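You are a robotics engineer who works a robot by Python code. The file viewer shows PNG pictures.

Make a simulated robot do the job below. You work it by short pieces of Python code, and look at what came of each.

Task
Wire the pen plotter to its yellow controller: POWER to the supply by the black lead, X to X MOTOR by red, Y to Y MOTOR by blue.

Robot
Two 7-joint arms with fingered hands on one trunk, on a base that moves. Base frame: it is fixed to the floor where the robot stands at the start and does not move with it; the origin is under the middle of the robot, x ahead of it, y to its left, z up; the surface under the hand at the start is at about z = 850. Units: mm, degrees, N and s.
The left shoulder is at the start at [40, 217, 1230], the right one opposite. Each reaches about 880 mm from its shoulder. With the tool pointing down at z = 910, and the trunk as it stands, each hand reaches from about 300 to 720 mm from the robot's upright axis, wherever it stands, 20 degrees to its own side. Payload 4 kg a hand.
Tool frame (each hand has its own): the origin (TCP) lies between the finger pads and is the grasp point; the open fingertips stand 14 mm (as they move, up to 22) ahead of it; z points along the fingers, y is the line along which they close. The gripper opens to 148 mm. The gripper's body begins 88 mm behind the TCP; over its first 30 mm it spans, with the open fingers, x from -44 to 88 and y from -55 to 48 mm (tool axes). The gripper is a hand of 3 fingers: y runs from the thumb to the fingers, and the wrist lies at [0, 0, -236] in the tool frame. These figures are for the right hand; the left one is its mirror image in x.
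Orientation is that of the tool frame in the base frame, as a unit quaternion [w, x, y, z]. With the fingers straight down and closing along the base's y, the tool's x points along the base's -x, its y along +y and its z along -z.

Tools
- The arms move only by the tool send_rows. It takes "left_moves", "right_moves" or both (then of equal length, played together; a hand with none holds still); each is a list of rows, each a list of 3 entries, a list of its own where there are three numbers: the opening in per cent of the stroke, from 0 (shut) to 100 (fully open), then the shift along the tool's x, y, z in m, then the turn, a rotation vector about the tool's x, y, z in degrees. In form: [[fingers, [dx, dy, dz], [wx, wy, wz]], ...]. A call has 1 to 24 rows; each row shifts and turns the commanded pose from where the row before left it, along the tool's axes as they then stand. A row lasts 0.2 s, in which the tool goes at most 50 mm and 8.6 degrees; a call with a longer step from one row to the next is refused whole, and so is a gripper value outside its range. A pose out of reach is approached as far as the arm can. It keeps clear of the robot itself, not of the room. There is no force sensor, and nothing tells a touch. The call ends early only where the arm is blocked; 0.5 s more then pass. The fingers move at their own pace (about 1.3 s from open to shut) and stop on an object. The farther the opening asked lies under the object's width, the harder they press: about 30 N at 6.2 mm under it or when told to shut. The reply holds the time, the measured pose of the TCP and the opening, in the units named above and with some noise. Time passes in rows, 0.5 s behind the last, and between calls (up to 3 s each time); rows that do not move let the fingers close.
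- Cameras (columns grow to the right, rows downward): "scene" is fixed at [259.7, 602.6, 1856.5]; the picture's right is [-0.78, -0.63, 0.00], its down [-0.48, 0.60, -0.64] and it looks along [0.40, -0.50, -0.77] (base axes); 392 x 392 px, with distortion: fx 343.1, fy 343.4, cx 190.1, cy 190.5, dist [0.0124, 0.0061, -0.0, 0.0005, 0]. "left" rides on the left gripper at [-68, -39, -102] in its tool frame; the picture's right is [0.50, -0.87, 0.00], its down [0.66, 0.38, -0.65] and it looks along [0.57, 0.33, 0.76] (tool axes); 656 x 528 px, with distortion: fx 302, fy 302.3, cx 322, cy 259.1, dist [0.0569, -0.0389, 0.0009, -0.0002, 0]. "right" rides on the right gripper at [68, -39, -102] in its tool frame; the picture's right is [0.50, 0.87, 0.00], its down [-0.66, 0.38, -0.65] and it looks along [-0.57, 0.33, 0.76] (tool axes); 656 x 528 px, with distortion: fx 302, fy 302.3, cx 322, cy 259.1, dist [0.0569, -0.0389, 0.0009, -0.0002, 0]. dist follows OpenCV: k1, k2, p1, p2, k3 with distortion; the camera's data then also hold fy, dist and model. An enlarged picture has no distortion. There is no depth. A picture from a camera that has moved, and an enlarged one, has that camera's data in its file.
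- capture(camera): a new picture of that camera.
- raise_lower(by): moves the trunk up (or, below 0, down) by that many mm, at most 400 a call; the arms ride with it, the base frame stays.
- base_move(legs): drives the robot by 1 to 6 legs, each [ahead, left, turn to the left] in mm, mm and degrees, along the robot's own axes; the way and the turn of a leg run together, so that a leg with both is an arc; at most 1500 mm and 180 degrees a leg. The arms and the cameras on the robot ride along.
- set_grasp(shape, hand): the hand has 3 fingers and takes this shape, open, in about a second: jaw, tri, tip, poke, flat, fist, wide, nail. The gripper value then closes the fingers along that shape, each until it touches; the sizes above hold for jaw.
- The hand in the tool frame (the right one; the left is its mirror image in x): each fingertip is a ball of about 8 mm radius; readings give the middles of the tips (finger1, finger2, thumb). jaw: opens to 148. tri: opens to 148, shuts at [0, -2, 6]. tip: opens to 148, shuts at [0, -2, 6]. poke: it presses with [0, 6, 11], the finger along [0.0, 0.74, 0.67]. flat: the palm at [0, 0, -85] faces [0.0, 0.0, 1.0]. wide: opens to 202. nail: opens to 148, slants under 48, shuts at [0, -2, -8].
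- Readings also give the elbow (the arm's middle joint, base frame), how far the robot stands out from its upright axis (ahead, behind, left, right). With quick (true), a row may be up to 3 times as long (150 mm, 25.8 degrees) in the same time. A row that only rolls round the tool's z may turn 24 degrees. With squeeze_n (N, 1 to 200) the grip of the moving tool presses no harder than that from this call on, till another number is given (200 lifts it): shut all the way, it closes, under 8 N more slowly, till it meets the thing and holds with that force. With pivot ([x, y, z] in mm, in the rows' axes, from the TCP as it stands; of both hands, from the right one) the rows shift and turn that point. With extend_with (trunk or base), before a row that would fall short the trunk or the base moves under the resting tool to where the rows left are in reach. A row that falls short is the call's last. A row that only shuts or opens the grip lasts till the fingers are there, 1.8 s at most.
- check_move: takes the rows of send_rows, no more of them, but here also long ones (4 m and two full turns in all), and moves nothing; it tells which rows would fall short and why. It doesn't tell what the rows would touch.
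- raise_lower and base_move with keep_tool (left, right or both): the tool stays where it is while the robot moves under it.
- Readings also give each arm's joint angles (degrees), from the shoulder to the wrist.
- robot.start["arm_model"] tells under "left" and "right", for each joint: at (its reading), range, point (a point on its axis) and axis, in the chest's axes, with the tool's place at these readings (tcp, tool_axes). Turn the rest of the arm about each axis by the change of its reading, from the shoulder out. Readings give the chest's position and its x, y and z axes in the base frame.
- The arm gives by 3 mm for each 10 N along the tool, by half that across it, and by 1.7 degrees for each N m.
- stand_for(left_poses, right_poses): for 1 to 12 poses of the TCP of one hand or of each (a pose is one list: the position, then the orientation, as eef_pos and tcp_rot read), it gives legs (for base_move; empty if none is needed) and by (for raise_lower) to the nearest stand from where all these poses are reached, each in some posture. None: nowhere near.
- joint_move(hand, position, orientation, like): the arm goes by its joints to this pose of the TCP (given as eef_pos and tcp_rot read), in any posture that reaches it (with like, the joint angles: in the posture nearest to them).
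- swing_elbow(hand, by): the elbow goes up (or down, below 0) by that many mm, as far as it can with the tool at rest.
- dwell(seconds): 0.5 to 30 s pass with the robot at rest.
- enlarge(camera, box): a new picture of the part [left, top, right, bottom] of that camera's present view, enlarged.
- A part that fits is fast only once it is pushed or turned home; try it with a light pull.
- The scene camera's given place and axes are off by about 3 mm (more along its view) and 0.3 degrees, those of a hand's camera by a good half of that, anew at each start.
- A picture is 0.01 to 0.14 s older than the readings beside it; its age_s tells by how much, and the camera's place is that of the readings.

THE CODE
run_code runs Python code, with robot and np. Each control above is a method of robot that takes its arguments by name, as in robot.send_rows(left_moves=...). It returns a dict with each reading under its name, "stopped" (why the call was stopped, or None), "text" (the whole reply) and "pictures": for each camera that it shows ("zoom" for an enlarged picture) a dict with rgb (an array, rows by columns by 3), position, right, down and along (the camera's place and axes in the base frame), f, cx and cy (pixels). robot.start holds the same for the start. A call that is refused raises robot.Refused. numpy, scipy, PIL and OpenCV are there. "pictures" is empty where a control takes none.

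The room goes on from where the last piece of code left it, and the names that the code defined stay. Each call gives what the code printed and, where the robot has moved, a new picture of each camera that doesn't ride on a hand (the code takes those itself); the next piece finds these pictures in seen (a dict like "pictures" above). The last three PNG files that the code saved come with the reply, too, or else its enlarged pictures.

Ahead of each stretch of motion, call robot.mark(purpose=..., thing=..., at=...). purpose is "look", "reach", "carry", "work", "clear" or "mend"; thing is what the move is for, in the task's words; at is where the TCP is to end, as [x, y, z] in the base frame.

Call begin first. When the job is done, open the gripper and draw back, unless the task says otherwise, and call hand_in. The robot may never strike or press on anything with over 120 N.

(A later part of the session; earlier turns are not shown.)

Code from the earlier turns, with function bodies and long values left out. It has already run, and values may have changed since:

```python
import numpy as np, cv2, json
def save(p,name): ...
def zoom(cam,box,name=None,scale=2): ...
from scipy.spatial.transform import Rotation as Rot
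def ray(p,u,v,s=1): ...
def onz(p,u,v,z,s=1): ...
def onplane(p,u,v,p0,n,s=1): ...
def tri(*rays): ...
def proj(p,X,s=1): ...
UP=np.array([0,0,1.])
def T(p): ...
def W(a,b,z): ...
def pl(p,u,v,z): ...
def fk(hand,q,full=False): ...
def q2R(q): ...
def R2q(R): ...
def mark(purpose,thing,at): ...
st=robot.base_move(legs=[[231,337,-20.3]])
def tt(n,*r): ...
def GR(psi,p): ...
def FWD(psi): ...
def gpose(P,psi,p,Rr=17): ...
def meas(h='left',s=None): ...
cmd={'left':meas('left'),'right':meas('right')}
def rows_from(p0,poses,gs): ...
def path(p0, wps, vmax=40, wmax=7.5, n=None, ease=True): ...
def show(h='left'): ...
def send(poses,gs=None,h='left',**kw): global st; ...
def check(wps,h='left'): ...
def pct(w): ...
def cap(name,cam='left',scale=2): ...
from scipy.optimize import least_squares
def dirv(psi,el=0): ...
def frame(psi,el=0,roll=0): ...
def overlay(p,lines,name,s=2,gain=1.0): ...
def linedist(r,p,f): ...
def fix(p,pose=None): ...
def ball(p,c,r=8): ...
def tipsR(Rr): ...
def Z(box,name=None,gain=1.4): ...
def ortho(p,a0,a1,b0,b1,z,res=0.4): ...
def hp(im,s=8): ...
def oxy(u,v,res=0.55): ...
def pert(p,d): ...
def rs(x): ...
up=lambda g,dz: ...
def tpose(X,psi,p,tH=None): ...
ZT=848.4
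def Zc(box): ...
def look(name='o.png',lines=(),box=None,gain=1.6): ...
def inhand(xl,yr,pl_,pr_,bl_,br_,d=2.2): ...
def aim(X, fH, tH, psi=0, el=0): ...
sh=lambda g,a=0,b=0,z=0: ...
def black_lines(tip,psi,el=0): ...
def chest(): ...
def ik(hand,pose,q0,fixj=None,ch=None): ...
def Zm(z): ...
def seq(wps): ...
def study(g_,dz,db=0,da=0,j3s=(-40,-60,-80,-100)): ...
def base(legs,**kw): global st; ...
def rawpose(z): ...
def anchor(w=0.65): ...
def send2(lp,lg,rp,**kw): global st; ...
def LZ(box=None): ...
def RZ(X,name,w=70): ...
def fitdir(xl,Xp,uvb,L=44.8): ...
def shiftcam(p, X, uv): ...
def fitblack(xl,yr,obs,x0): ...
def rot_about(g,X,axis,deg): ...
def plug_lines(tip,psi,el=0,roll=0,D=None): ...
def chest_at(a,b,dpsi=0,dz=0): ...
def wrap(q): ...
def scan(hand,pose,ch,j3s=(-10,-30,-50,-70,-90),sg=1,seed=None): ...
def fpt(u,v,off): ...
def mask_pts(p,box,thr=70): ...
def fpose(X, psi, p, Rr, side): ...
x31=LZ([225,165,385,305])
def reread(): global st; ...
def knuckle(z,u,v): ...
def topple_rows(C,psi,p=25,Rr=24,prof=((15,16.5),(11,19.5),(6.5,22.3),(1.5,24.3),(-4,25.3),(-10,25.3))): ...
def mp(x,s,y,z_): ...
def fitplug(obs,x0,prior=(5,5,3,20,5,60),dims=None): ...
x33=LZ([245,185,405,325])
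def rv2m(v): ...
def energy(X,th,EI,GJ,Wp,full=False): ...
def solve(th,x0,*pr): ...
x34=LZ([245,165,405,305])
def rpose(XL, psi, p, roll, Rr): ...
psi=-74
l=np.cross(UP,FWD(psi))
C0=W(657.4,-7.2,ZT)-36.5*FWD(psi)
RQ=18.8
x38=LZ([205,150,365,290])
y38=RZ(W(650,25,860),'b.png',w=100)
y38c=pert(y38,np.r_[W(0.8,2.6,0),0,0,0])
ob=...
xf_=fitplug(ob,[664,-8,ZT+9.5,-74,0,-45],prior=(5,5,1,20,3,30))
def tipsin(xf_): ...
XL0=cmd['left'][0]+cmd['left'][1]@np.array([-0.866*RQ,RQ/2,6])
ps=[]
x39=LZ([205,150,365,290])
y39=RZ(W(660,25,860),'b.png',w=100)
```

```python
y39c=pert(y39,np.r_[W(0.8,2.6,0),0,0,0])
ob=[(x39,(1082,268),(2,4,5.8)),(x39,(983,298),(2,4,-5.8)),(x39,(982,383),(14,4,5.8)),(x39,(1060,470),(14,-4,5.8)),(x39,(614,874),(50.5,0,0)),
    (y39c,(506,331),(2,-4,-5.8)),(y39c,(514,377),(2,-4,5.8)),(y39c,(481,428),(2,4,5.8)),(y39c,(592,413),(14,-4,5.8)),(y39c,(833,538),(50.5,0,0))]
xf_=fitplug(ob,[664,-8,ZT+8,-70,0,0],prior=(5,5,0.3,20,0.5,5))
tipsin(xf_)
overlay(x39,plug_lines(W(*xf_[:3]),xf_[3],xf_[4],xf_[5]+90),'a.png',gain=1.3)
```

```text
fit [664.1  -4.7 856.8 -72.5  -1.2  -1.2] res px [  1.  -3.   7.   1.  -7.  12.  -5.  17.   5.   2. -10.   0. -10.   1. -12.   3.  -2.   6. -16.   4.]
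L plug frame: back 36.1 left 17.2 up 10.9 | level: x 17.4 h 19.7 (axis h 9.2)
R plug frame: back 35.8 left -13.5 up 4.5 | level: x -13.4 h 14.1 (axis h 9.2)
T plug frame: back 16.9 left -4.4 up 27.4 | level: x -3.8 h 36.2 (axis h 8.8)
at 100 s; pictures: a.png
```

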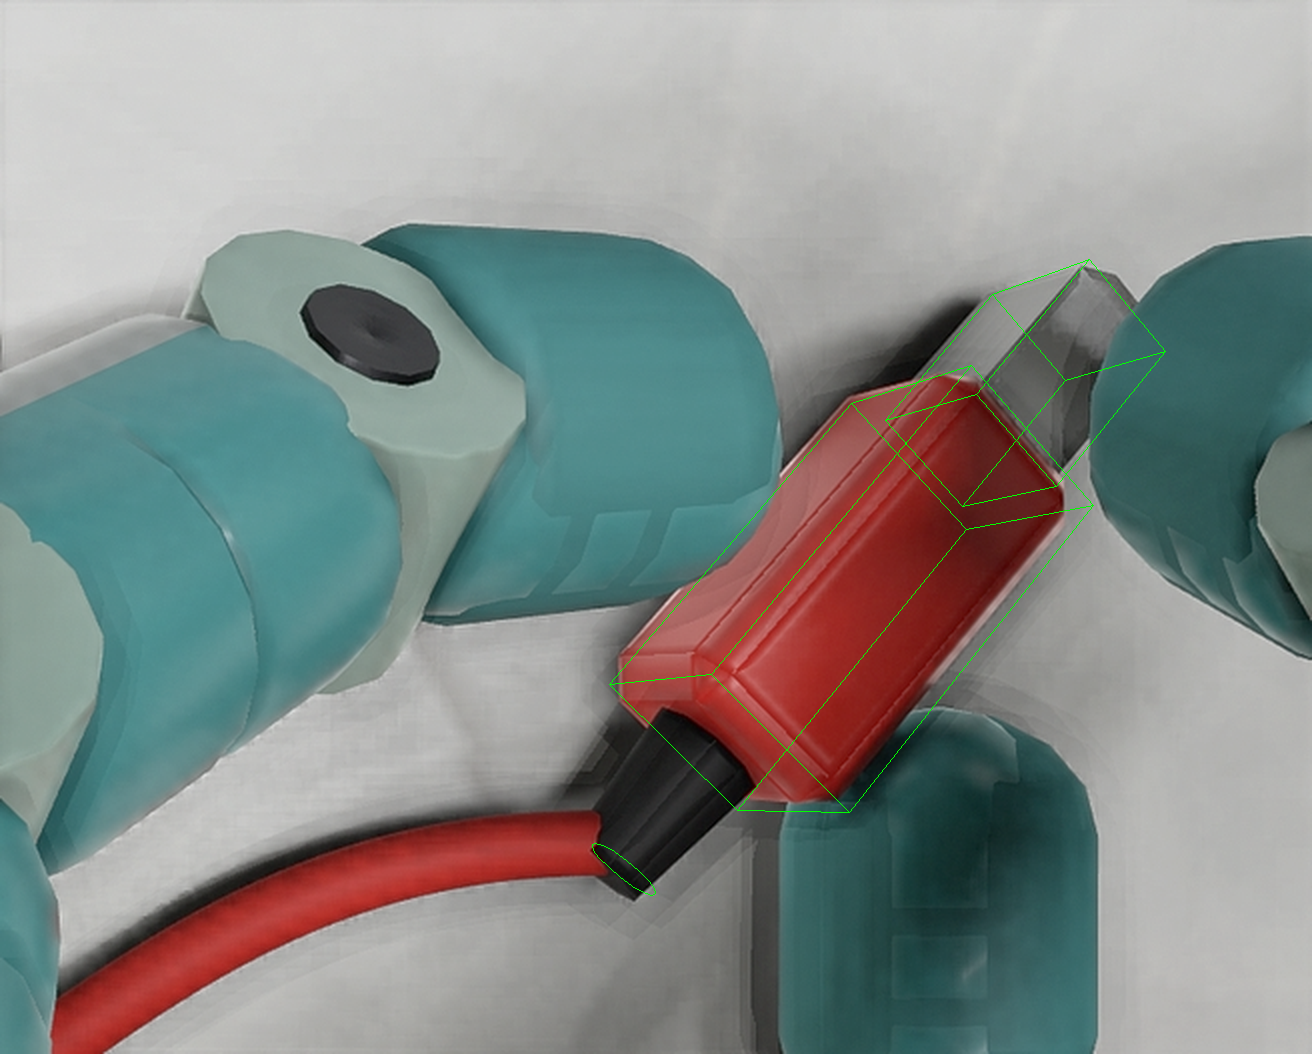

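```python
views=[
 dict(p=x39,st=True,x0=[664,-4.7,ZT+8,-72,0,0],pts=[((1082,268),(0,1,1)),((983,298),(0,1,-1)),((982,383),(1,1,1)),((1060,470),(1,-1,1)),((614,874),(2,0,0))],sil=[((622,652),(1,-1)),((846,398),(1,-1)),((838,797),(-1,1)),((1062,510),(-1,1))]),
 dict(p=x31,st=True,x0=[662,-8,ZT+8,-66,0,0],pts=[((828,262),(0,1,1)),((917,325),(0,-1,1)),((752,212),(0,1,-1)),((722,420),(1,1,1)),((817,476),(1,-1,1)),((403,908),(2,0,0))],sil=[((394,666),(1,-1)),((606,360),(1,-1)),((598,836),(-1,1)),((820,524),(-1,1))]),
 dict(p=x38,st=False,x0=[663,-5,ZT+9.5,-74,-2,-34],pts=[((944,153),(0,1,1)),((1040,215),(0,-1,1)),((1033,315),(0,-1,-1)),((838,266),(1,1,1)),((930,331),(1,-1,1)),((494,768),(2,0,0))],sil=[((712,722),(-1,-1)),((942,470),(-1,-1)),((740,312),(1,1)),((785,266),(1,1))]),
 dict(p=x34,st=False,x0=[670,-6,ZT+5.5,-83,-6,-88],pts=[((815,428),(0,-1,1)),((866,550),(0,-1,-1)),((762,391),(0,1,1)),((696,513),(1,-1,1)),((752,630),(1,-1,-1)),((252,852),(2,0,0))],sil=[((322,646),(1,1)),((604,462),(1,1)),((482,852),(-1,-1)),((742,674),(-1,-1))]),
 dict(p=x33,st=False,x0=[662,-7,ZT+9,-76,-5,-39],pts=[((745,185),(0,1,1)),((815,268),(0,-1,1)),((622,284),(1,1,1)),((693,371),(1,-1,1)),((243,688),(2,0,0))],sil=[((306,500),(1,1)),((580,276),(1,1)),((432,642),(-1,1)),((697,417),(-1,1))]),
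]
def resid(v):
    s0,s1,s2,mw,mh,bw,bh,rho=v[:8]; r=[]
    for k,V in enumerate(views):
        x=v[8+6*k:14+6*k]; f_,l_,u_=frame(*x[3:])
        for uv,(si,y_,z_) in V['pts']: r+=list((proj(V['p'],mp(x,(s0,s1,s2)[si],y_*mw,z_*mh),2)[0]-uv)/3.)
        for uv,(y_,z_) in V['sil']: r.append((abs(linedist(ray(V['p'],*uv,2),mp(x,0,y_*(bw-rho),z_*(bh-rho)),f_))-rho)/0.15)
        low=min(mp(x,s1+1.5,y_*(bw-rho),z_*(bh-rho))[2]-rho for y_ in (1,-1) for z_ in (1,-1)); r.append((low-ZT)/0.5)
        if V['st']: r+=[x[4]/0.7,x[5]/1.]
    r+=[(s0-2.2)/0.01,(rho-1.3)/0.4]
    return np.array(r)
v0=np.r_[2.2,13.5,50,4,5.8,6,8,1.3,np.concatenate([V['x0'] for V in views])]
so=least_squares(resid,v0); print(so.x[:8].round(2),np.sqrt(np.mean(so.fun**2))); print(so.x[8:].reshape(-1,6).round(1))
```

```text
[ 2.2  13.06 51.1   3.81  5.89  6.27  6.9   0.31] 0.8658334199333465
[[664.3  -5.6 855.2 -72.5  -0.6   0.4]
 [662.7  -8.5 855.9 -66.3  -0.9   0.8]
 [663.7  -5.3 857.6 -72.8   0.8 -33. ]
 [670.4  -6.2 852.8 -82.7  -6.2 -85.6]
 [662.7  -7.3 856.8 -74.3  -3.7 -34.6]]
at 100 s; pictures: none, as the robot has not moved
```

```python
DIM=dict(mw=11.9,mh=7.8,ml=13.1,bw=15,bh=12.2,bl=26.5,boot=11.3)
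anchor()
psi=-72.5; l=np.cross(UP,FWD(psi)); C0=W(664.3,-5.5,ZT)-36*FWD(psi); RQ=16.8
pre=[rpose(C0+x*l+UP*h,psi,42,ro,18) for x,h,ro in [(16.5,28,15),(7,30.5,18),(-2.5,30,19),(-3.7,27.5,19)]]
ps=pre+[rpose(C0+x*l+UP*h,psi,42,19,RQ) for x,h in [(-3.7,22.7),(-2.5,22.9),(0.3,24.2),(4,25.1),(8.4,25.5)]]
gs=[pct(22)]+[pct(18)]*8
mark('mend','red lead, far plug',ps[-1][0])
send(ps,gs)
x40=LZ([205,150,365,290]); overlay(x40,[],'a.png',gain=1.2)
y40=RZ(W(660,25,860),'b.png',w=100)
```

```text
left t 102.2 stopped None TCP [645.19  24.32 878.5 ] err(a,b,z) [-0.72  0.21 -0.19] rot err [-0.33 -0.22  0.28] w 17.7
  tips [[-19.0, 9.6, 8.0], [14.8, 8.9, 5.5], [-0.3, -17.0, 6.4]] ->  [[665.6, 32.7, 873.0], [634.1, 23.8, 864.1], [648.5, 7.7, 885.0]]
  q [43.0, 42.7, -66.1, 120.6, -155.3, 62.2, -23.8] elbow [ 418.02  406.51 1032.4 ] chest [ 174.37  -35.66 1229.7 ]
at 104 s; pictures: scene, a.png, b.png
```

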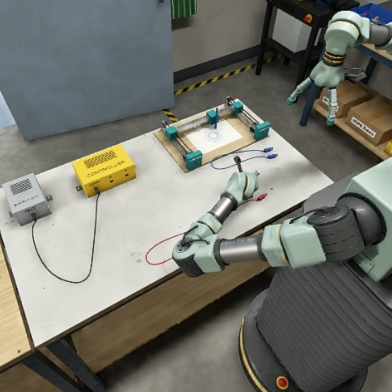

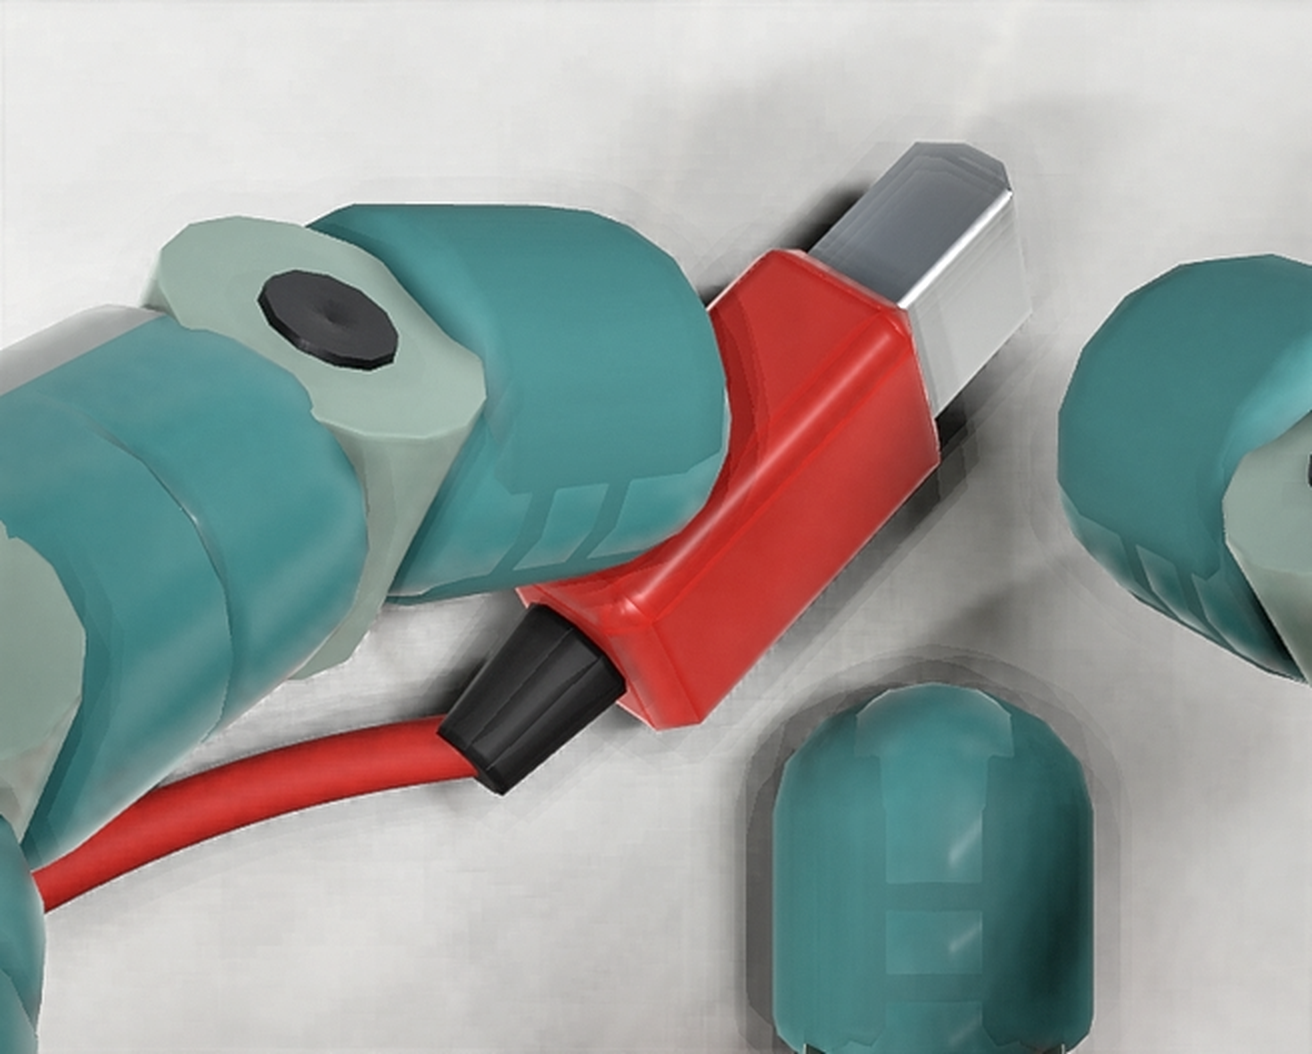

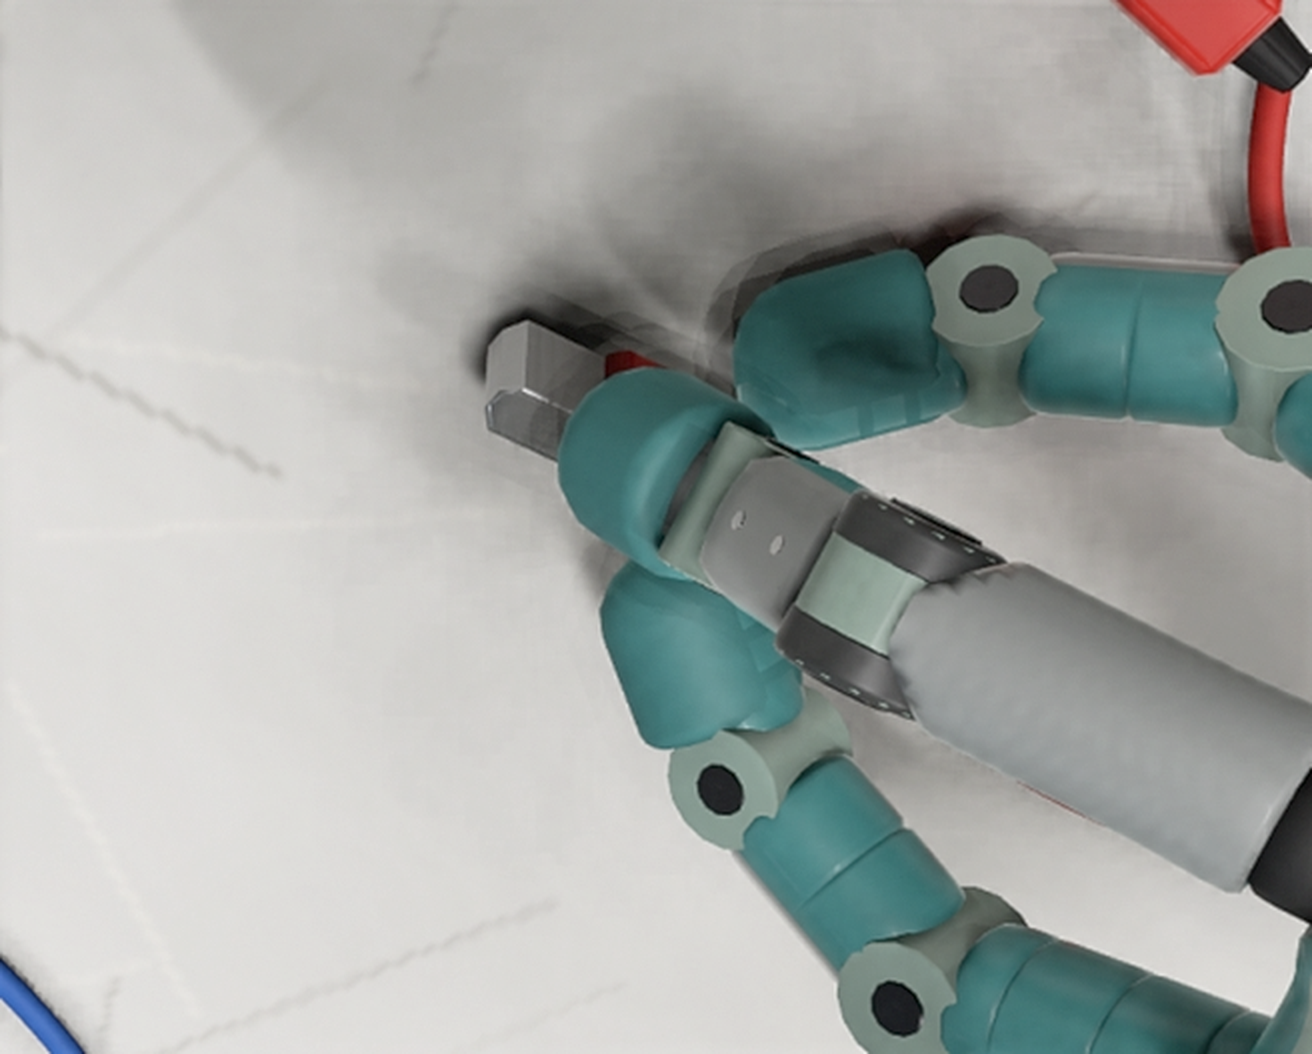

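```python
def MP_(si,y_,z_): return ((2.2,13.1,51)[si],y_*3.85,z_*5.9)   # standing-frame metal corners
y40c=pert(y40,np.r_[W(0.8,2.6,0),0,0,0])
ob=[(x40,(915,143),MP_(0,1,1)),(x40,(1012,189),MP_(0,-1,1)),(x40,(1032,314),MP_(0,-1,-1)),(x40,(808,253),MP_(1,1,1)),(x40,(903,306),MP_(1,-1,1)),(x40,(470,764),MP_(2,0,0))]
xf_=fitplug(ob,[668,-4,ZT+9.3,-73,0,-40],prior=(5,5,0.5,20,2,30))
tipsin(xf_)
overlay(x40,plug_lines(W(*xf_[:3]),xf_[3],xf_[4],xf_[5]+90),'a.png',gain=1.3)
```

```text
fit [668.   -2.9 858.1 -71.5  -0.9 -41.7] res px [ 2.  0. -2.  1. -1. -1.  1.  2. -2. -1.  1. -1.]
L plug frame: back 34.8 left -2.8 up 16.7 | level: x 9.0 h 24.6 (axis h 10.3)
R plug frame: back 36.1 left -21.3 up -11.7 | level: x -23.7 h 15.7 (axis h 10.3)
T plug frame: back 16.7 left -29.0 up 9.8 | level: x -15.1 h 36.6 (axis h 10.0)
at 104 s; pictures: a.png
```

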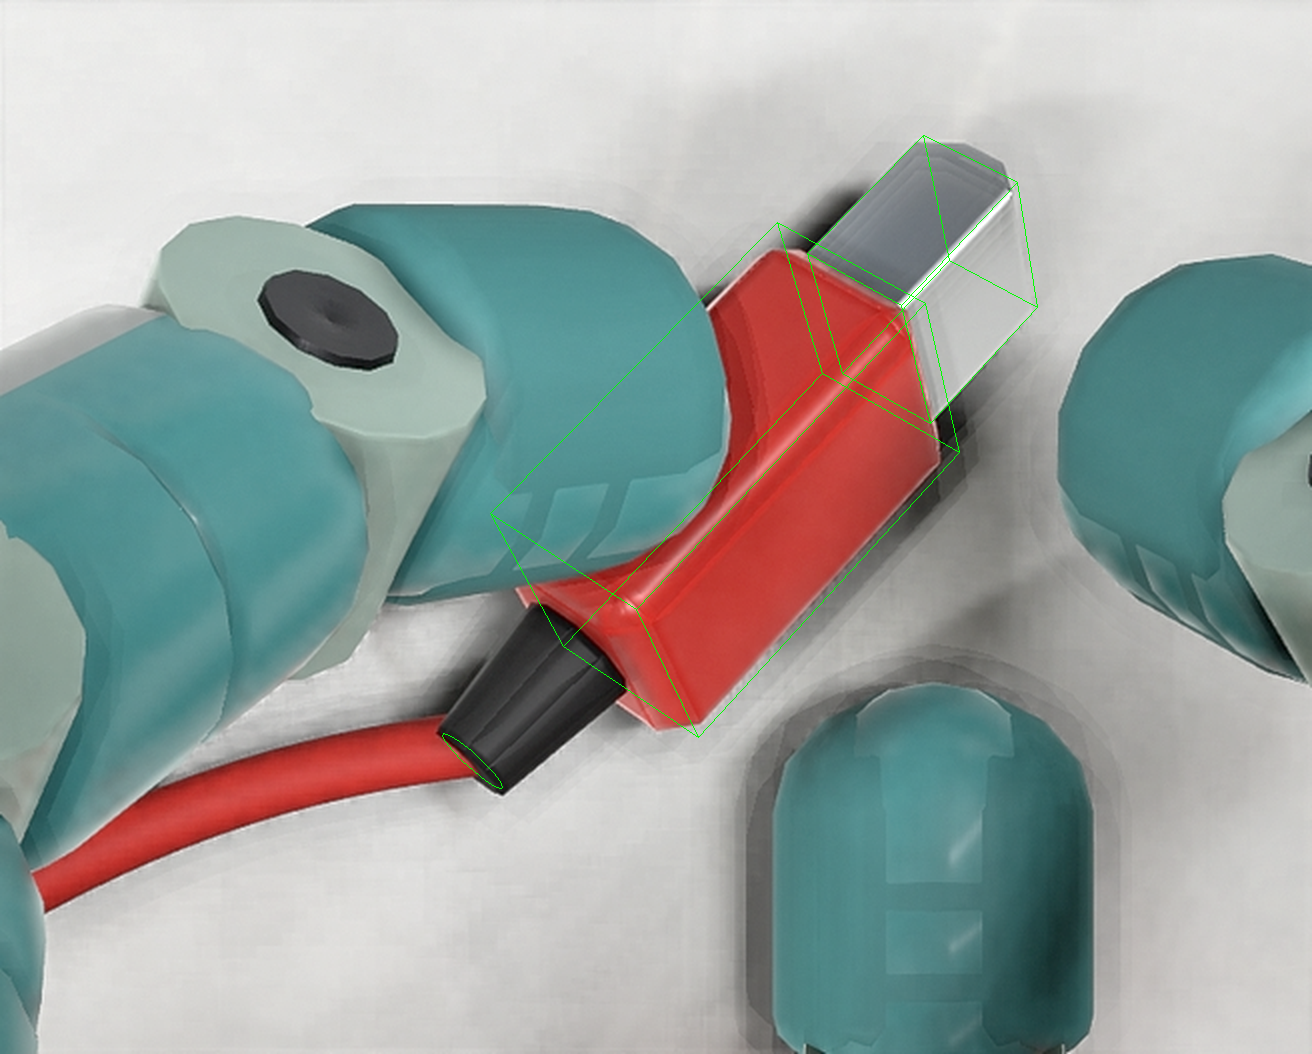

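```python
XL0=cmd['left'][0]+cmd['left'][1]@np.array([-0.866*RQ,RQ/2,6])
ps=[rpose(XL0+l*dx+UP*dz,psi,p_,ro,RQ) for dx,dz,ro,p_ in [(2.2,-1.6,20,42),(4.4,-3,20,42),(6.5,-4.5,19,42)]]
send(ps)
x41=LZ([205,150,365,290]); overlay(x41,[],'a.png',gain=1.2)
y41=RZ(W(660,25,860),'b.png',w=100)
```

```text
left t 104.8 stopped None TCP [652.36  26.56 874.2 ] err(a,b,z) [0.25 0.49 0.01] rot err [ 0.07 -0.17  0.13] w 17.7
  tips [[-15.1, 8.8, 5.6], [14.8, 8.9, 5.5], [-0.3, -17.0, 6.4]] ->  [[668.3, 34.5, 869.7], [641.3, 26.1, 859.9], [655.7, 9.9, 880.5]]
  q [43.2, 42.4, -66.3, 118.9, -154.3, 61.5, -24.8] elbow [ 416.11  405.05 1027.2 ] chest [ 174.46  -35.62 1229.7 ]
at 105 s; pictures: scene, a.png, b.png
```

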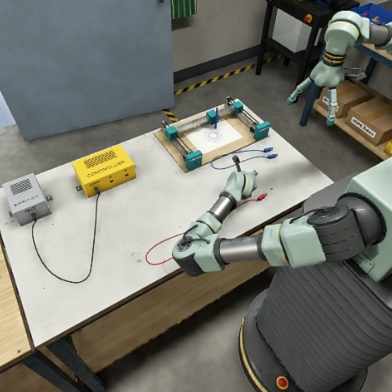

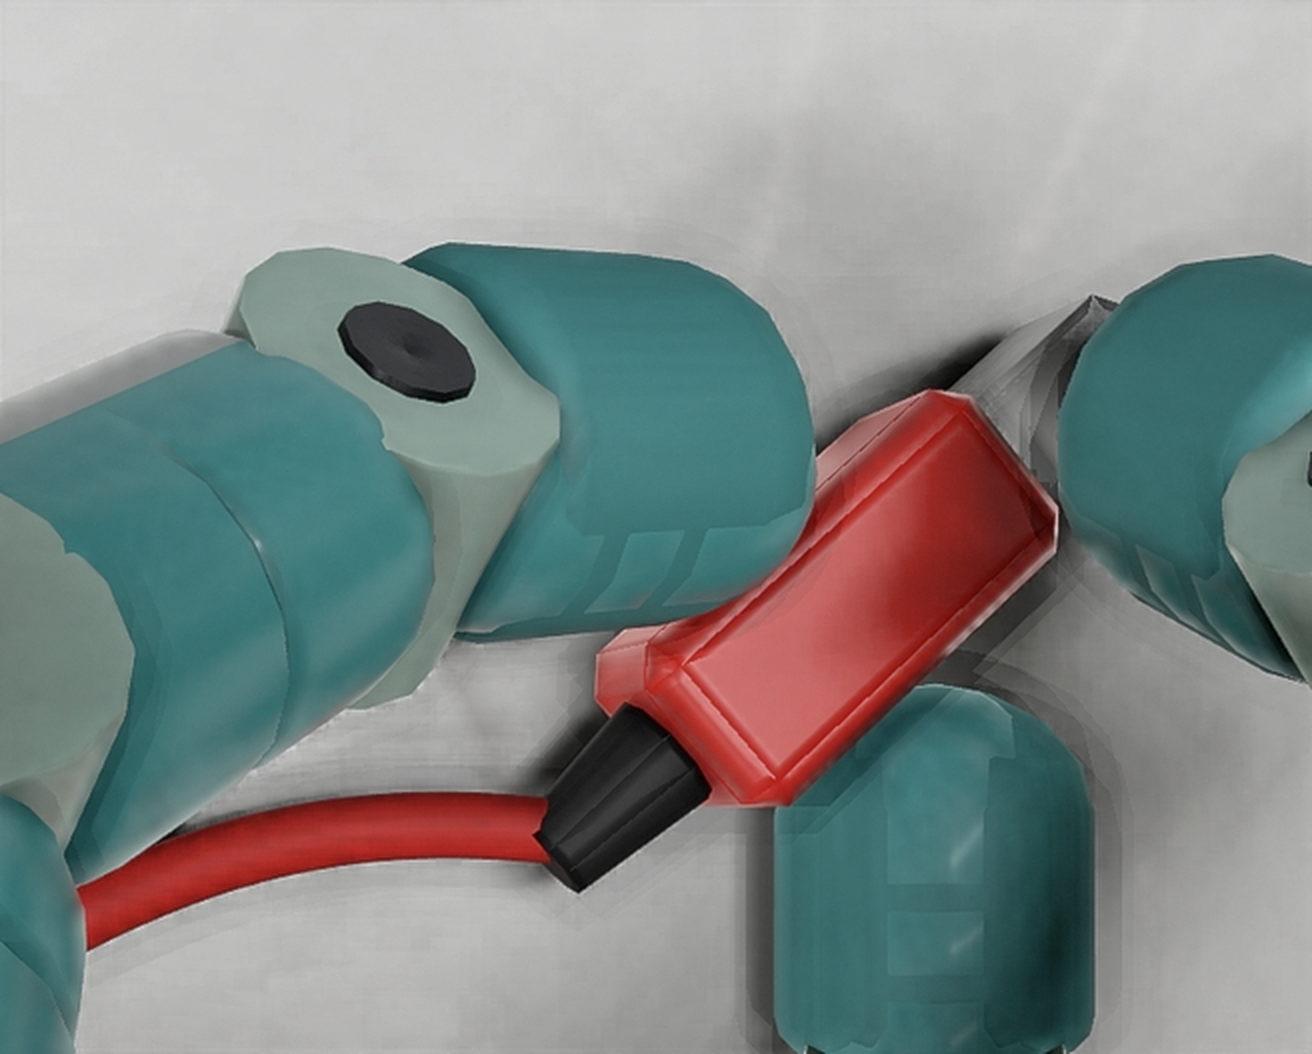

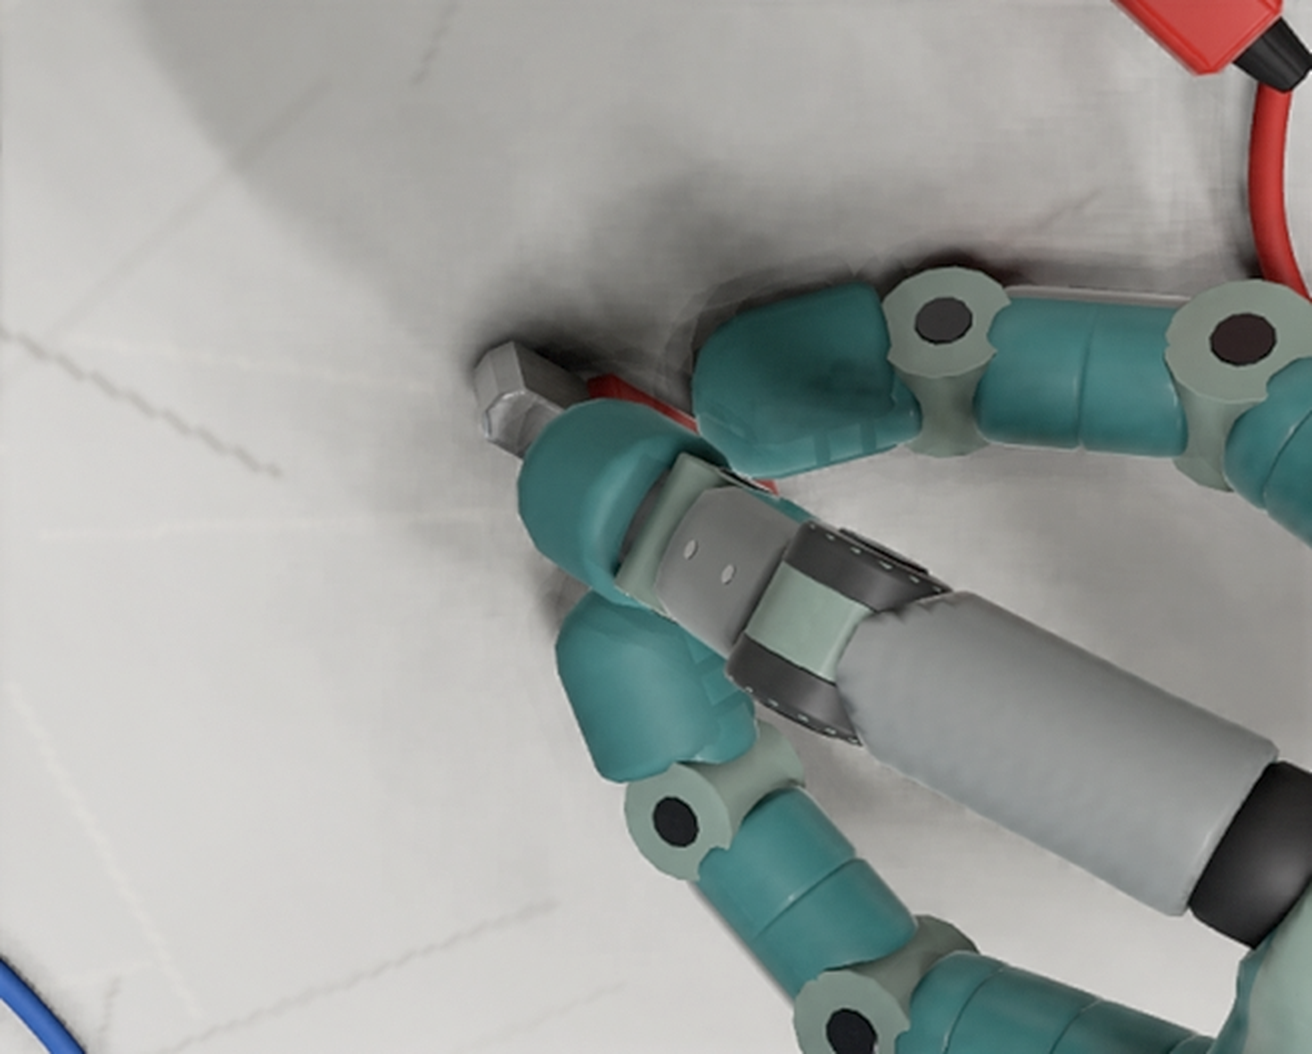

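```python
ob=[(x41,(1093,297),MP_(0,1,1)),(x41,(1004,341),MP_(0,1,-1)),(x41,(557,863),MP_(2,0,0))]
y41c=pert(y41,np.r_[W(0.8,2.6,0),0,0,0])
ob+=[(y41c,(514,342),MP_(0,-1,-1)),(y41c,(525,389),MP_(0,-1,1)),(y41c,(490,437),MP_(0,1,1))]
xf_=fitplug(ob,[664,-5,ZT+7.5,-74,0,0],prior=(5,5,0.3,20,0.3,1))
tipsin(xf_)
def thpose(X,psi,p,Rr,roll=0):
    # thumb tip (as reported) at X
    R=Rot.from_rotvec(FWD(psi)*np.radians(roll)).as_matrix()@GR(psi,p)
    return (np.array(X)-R@np.array([0,-Rr,6.]),R)
anchor()
psi=xf_[3]; l=np.cross(UP,FWD(psi)); C0=W(xf_[0],xf_[1],ZT)-26*FWD(psi); RT=20.3
gT=thpose(C0-18*l+UP*19,psi,-8,RT)
g1=(cmd['left'][0]+UP*14,Rot.from_rotvec(FWD(psi)*np.radians(16)).as_matrix()@GR(psi,39))
g2=thpose(C0-17*l+UP*33,psi,2,RT,2)
ps=[g1]+path(g1,[g2,gT],vmax=14,wmax=7.8,ease=False); print(len(ps))
check(ps)
print(scan('left',gT,chest(),(-45,-60,-80,-100)))
```

```text
fit [663.7  -2.6 856.1 -75.7  -0.4  -0. ] res px [-2.  4.  8. -4. -7.  7. -5. -1. -4. -2. -7.  0.]
L plug frame: back 34.9 left 13.6 up 13.3 | level: x 13.6 h 21.3 (axis h 7.9)
R plug frame: back 33.4 left -14.6 up 3.5 | level: x -14.6 h 11.5 (axis h 7.9)
T plug frame: back 14.2 left -4.7 up 24.4 | level: x -4.7 h 32.1 (axis h 7.8)
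8
every row is in reach
left fingertips at the last pose, as now bent (base frame): [[624.0, -179.0, 871.0], [594.0, -176.0, 871.0], [606.0, -203.0, 867.0]]
J3 -45: -
    [54, 13, -60, 95, 161, 162, -83] e[512, 240, 1032]
    [68, 18, -80, 95, -157, 128, -47] e[541, 265, 1099]
    [81, 18, -100, 95, -132, 104, -30] e[561, 265, 1171]
at 105 s; pictures: scene
```

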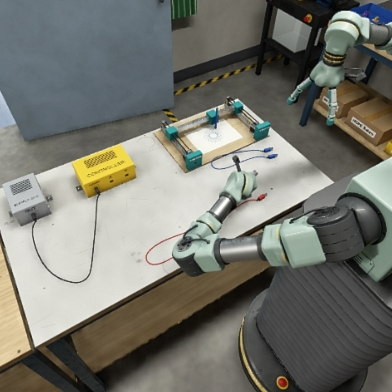

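```python
mark('mend','red lead, far plug',gT[0])
send(ps,[pct(25)]*len(ps))
x42=LZ([255,150,415,290]); overlay(x42,[],'a.png',gain=1.2)
y42=RZ(W(660,25,860),'b.png',w=100)
```

```text
left t 107.0 stopped None TCP [634.57  36.8  877.  ] err(a,b,z) [-0.48 -0.03  0.83] rot err [-0.38  0.21  0.02] w 25.3
  tips [[-16.6, 10.1, 5.9], [17.8, 10.2, 6.7], [-0.4, -21.2, 6.3]] ->  [[648.0, 51.4, 872.4], [614.6, 43.1, 871.8], [639.9, 17.3, 867.9]]
  q [76.2, 19.2, -92.4, 96.6, -140.4, 112.9, -34.2] elbow [ 554.17  271.07 1143.5 ] chest [ 174.72  -36.91 1230.5 ]
at 107 s; pictures: scene, a.png, b.png
```

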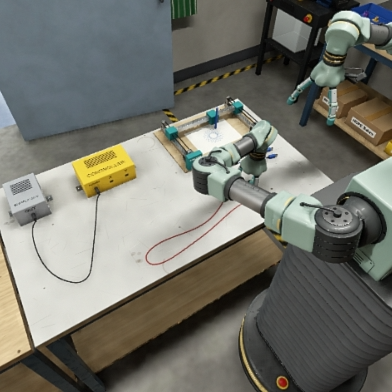

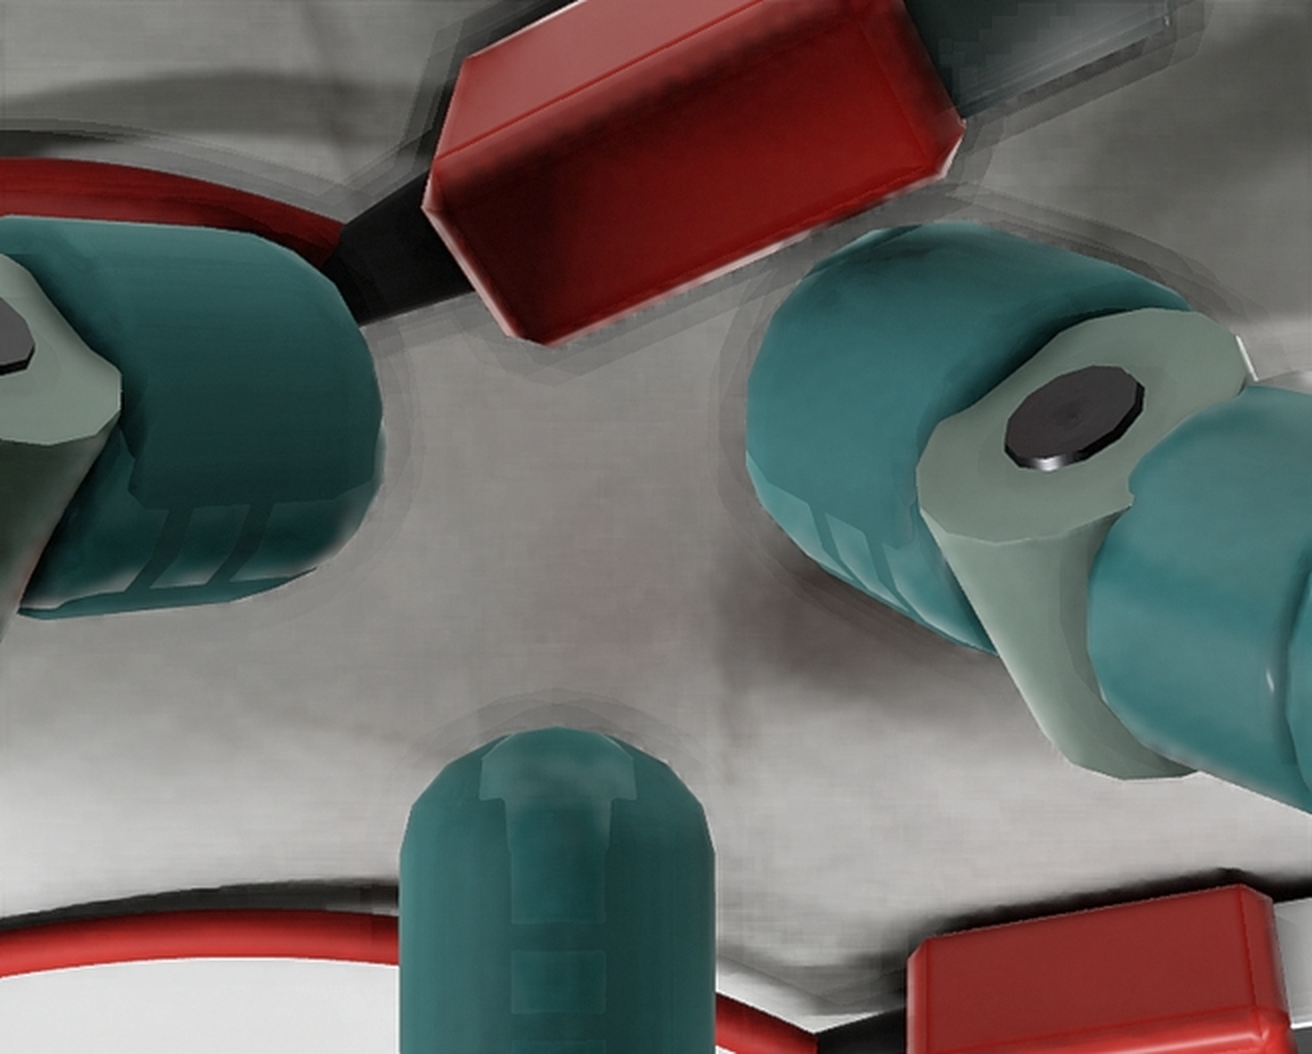

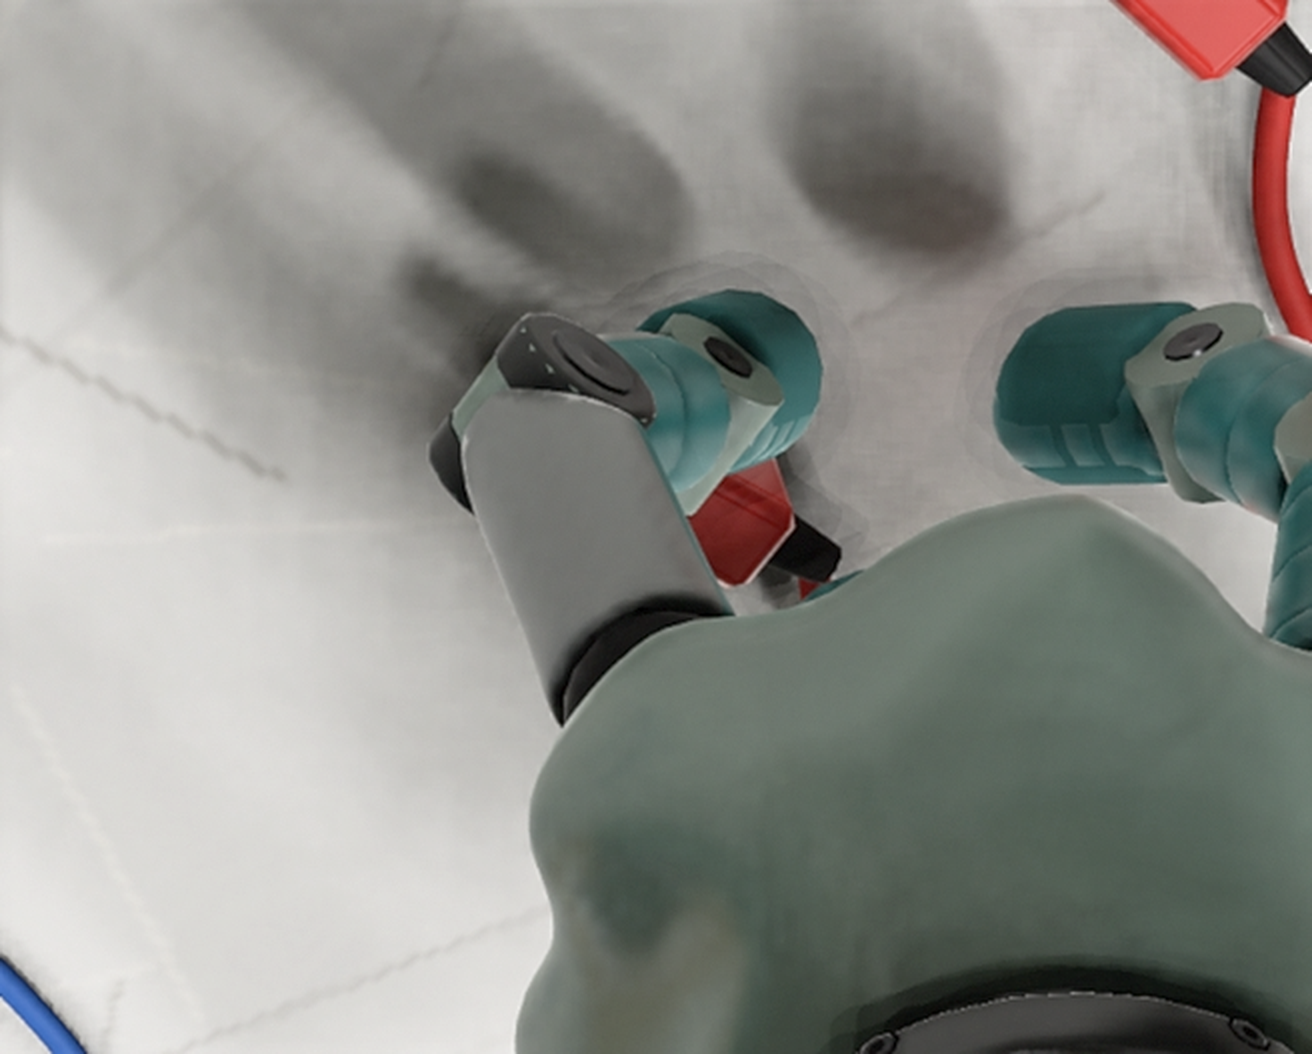

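```python
TB=[250,105,430,265]
x42b=LZ(TB); overlay(x42b,plug_lines(W(*xf_[:3]),xf_[3],0,90),'c.png',gain=1.4)
prof=[(-14.5,18,-8),(-11,21.3,-7),(-6.5,24.6,-5),(-1,26.2,-3),(4.5,26.2,-1),(9.5,25.2,1),(13.5,23.5,3)]
ps=[thpose(C0+x*l+UP*h,psi,p_,RT) for x,h,p_ in prof]
mark('work','red lead, far plug',ps[-1][0])
send(ps)
x43=LZ([250,150,410,290]); overlay(x43,[],'a.png',gain=1.3)
y43=RZ(W(665,25,860),'b.png',w=100)
```

```text
left t 108.9 stopped None TCP [665.54  45.33 876.3 ] err(a,b,z) [ 0.29 -0.56 -0.53] rot err [0.03 0.32 0.01] w 25.3
  tips [[-16.6, 10.1, 5.9], [17.8, 10.2, 6.7], [-0.4, -21.2, 6.3]] ->  [[679.2, 58.9, 869.8], [645.8, 50.5, 869.2], [671.2, 24.6, 871.1]]
  q [72.5, 25.4, -85.6, 96.1, -138.1, 103.3, -37.6] elbow [ 535.47  306.15 1129.5 ] chest [ 174.68  -36.5  1230.5 ]
at 109 s; pictures: scene, c.png, a.png, b.png
```

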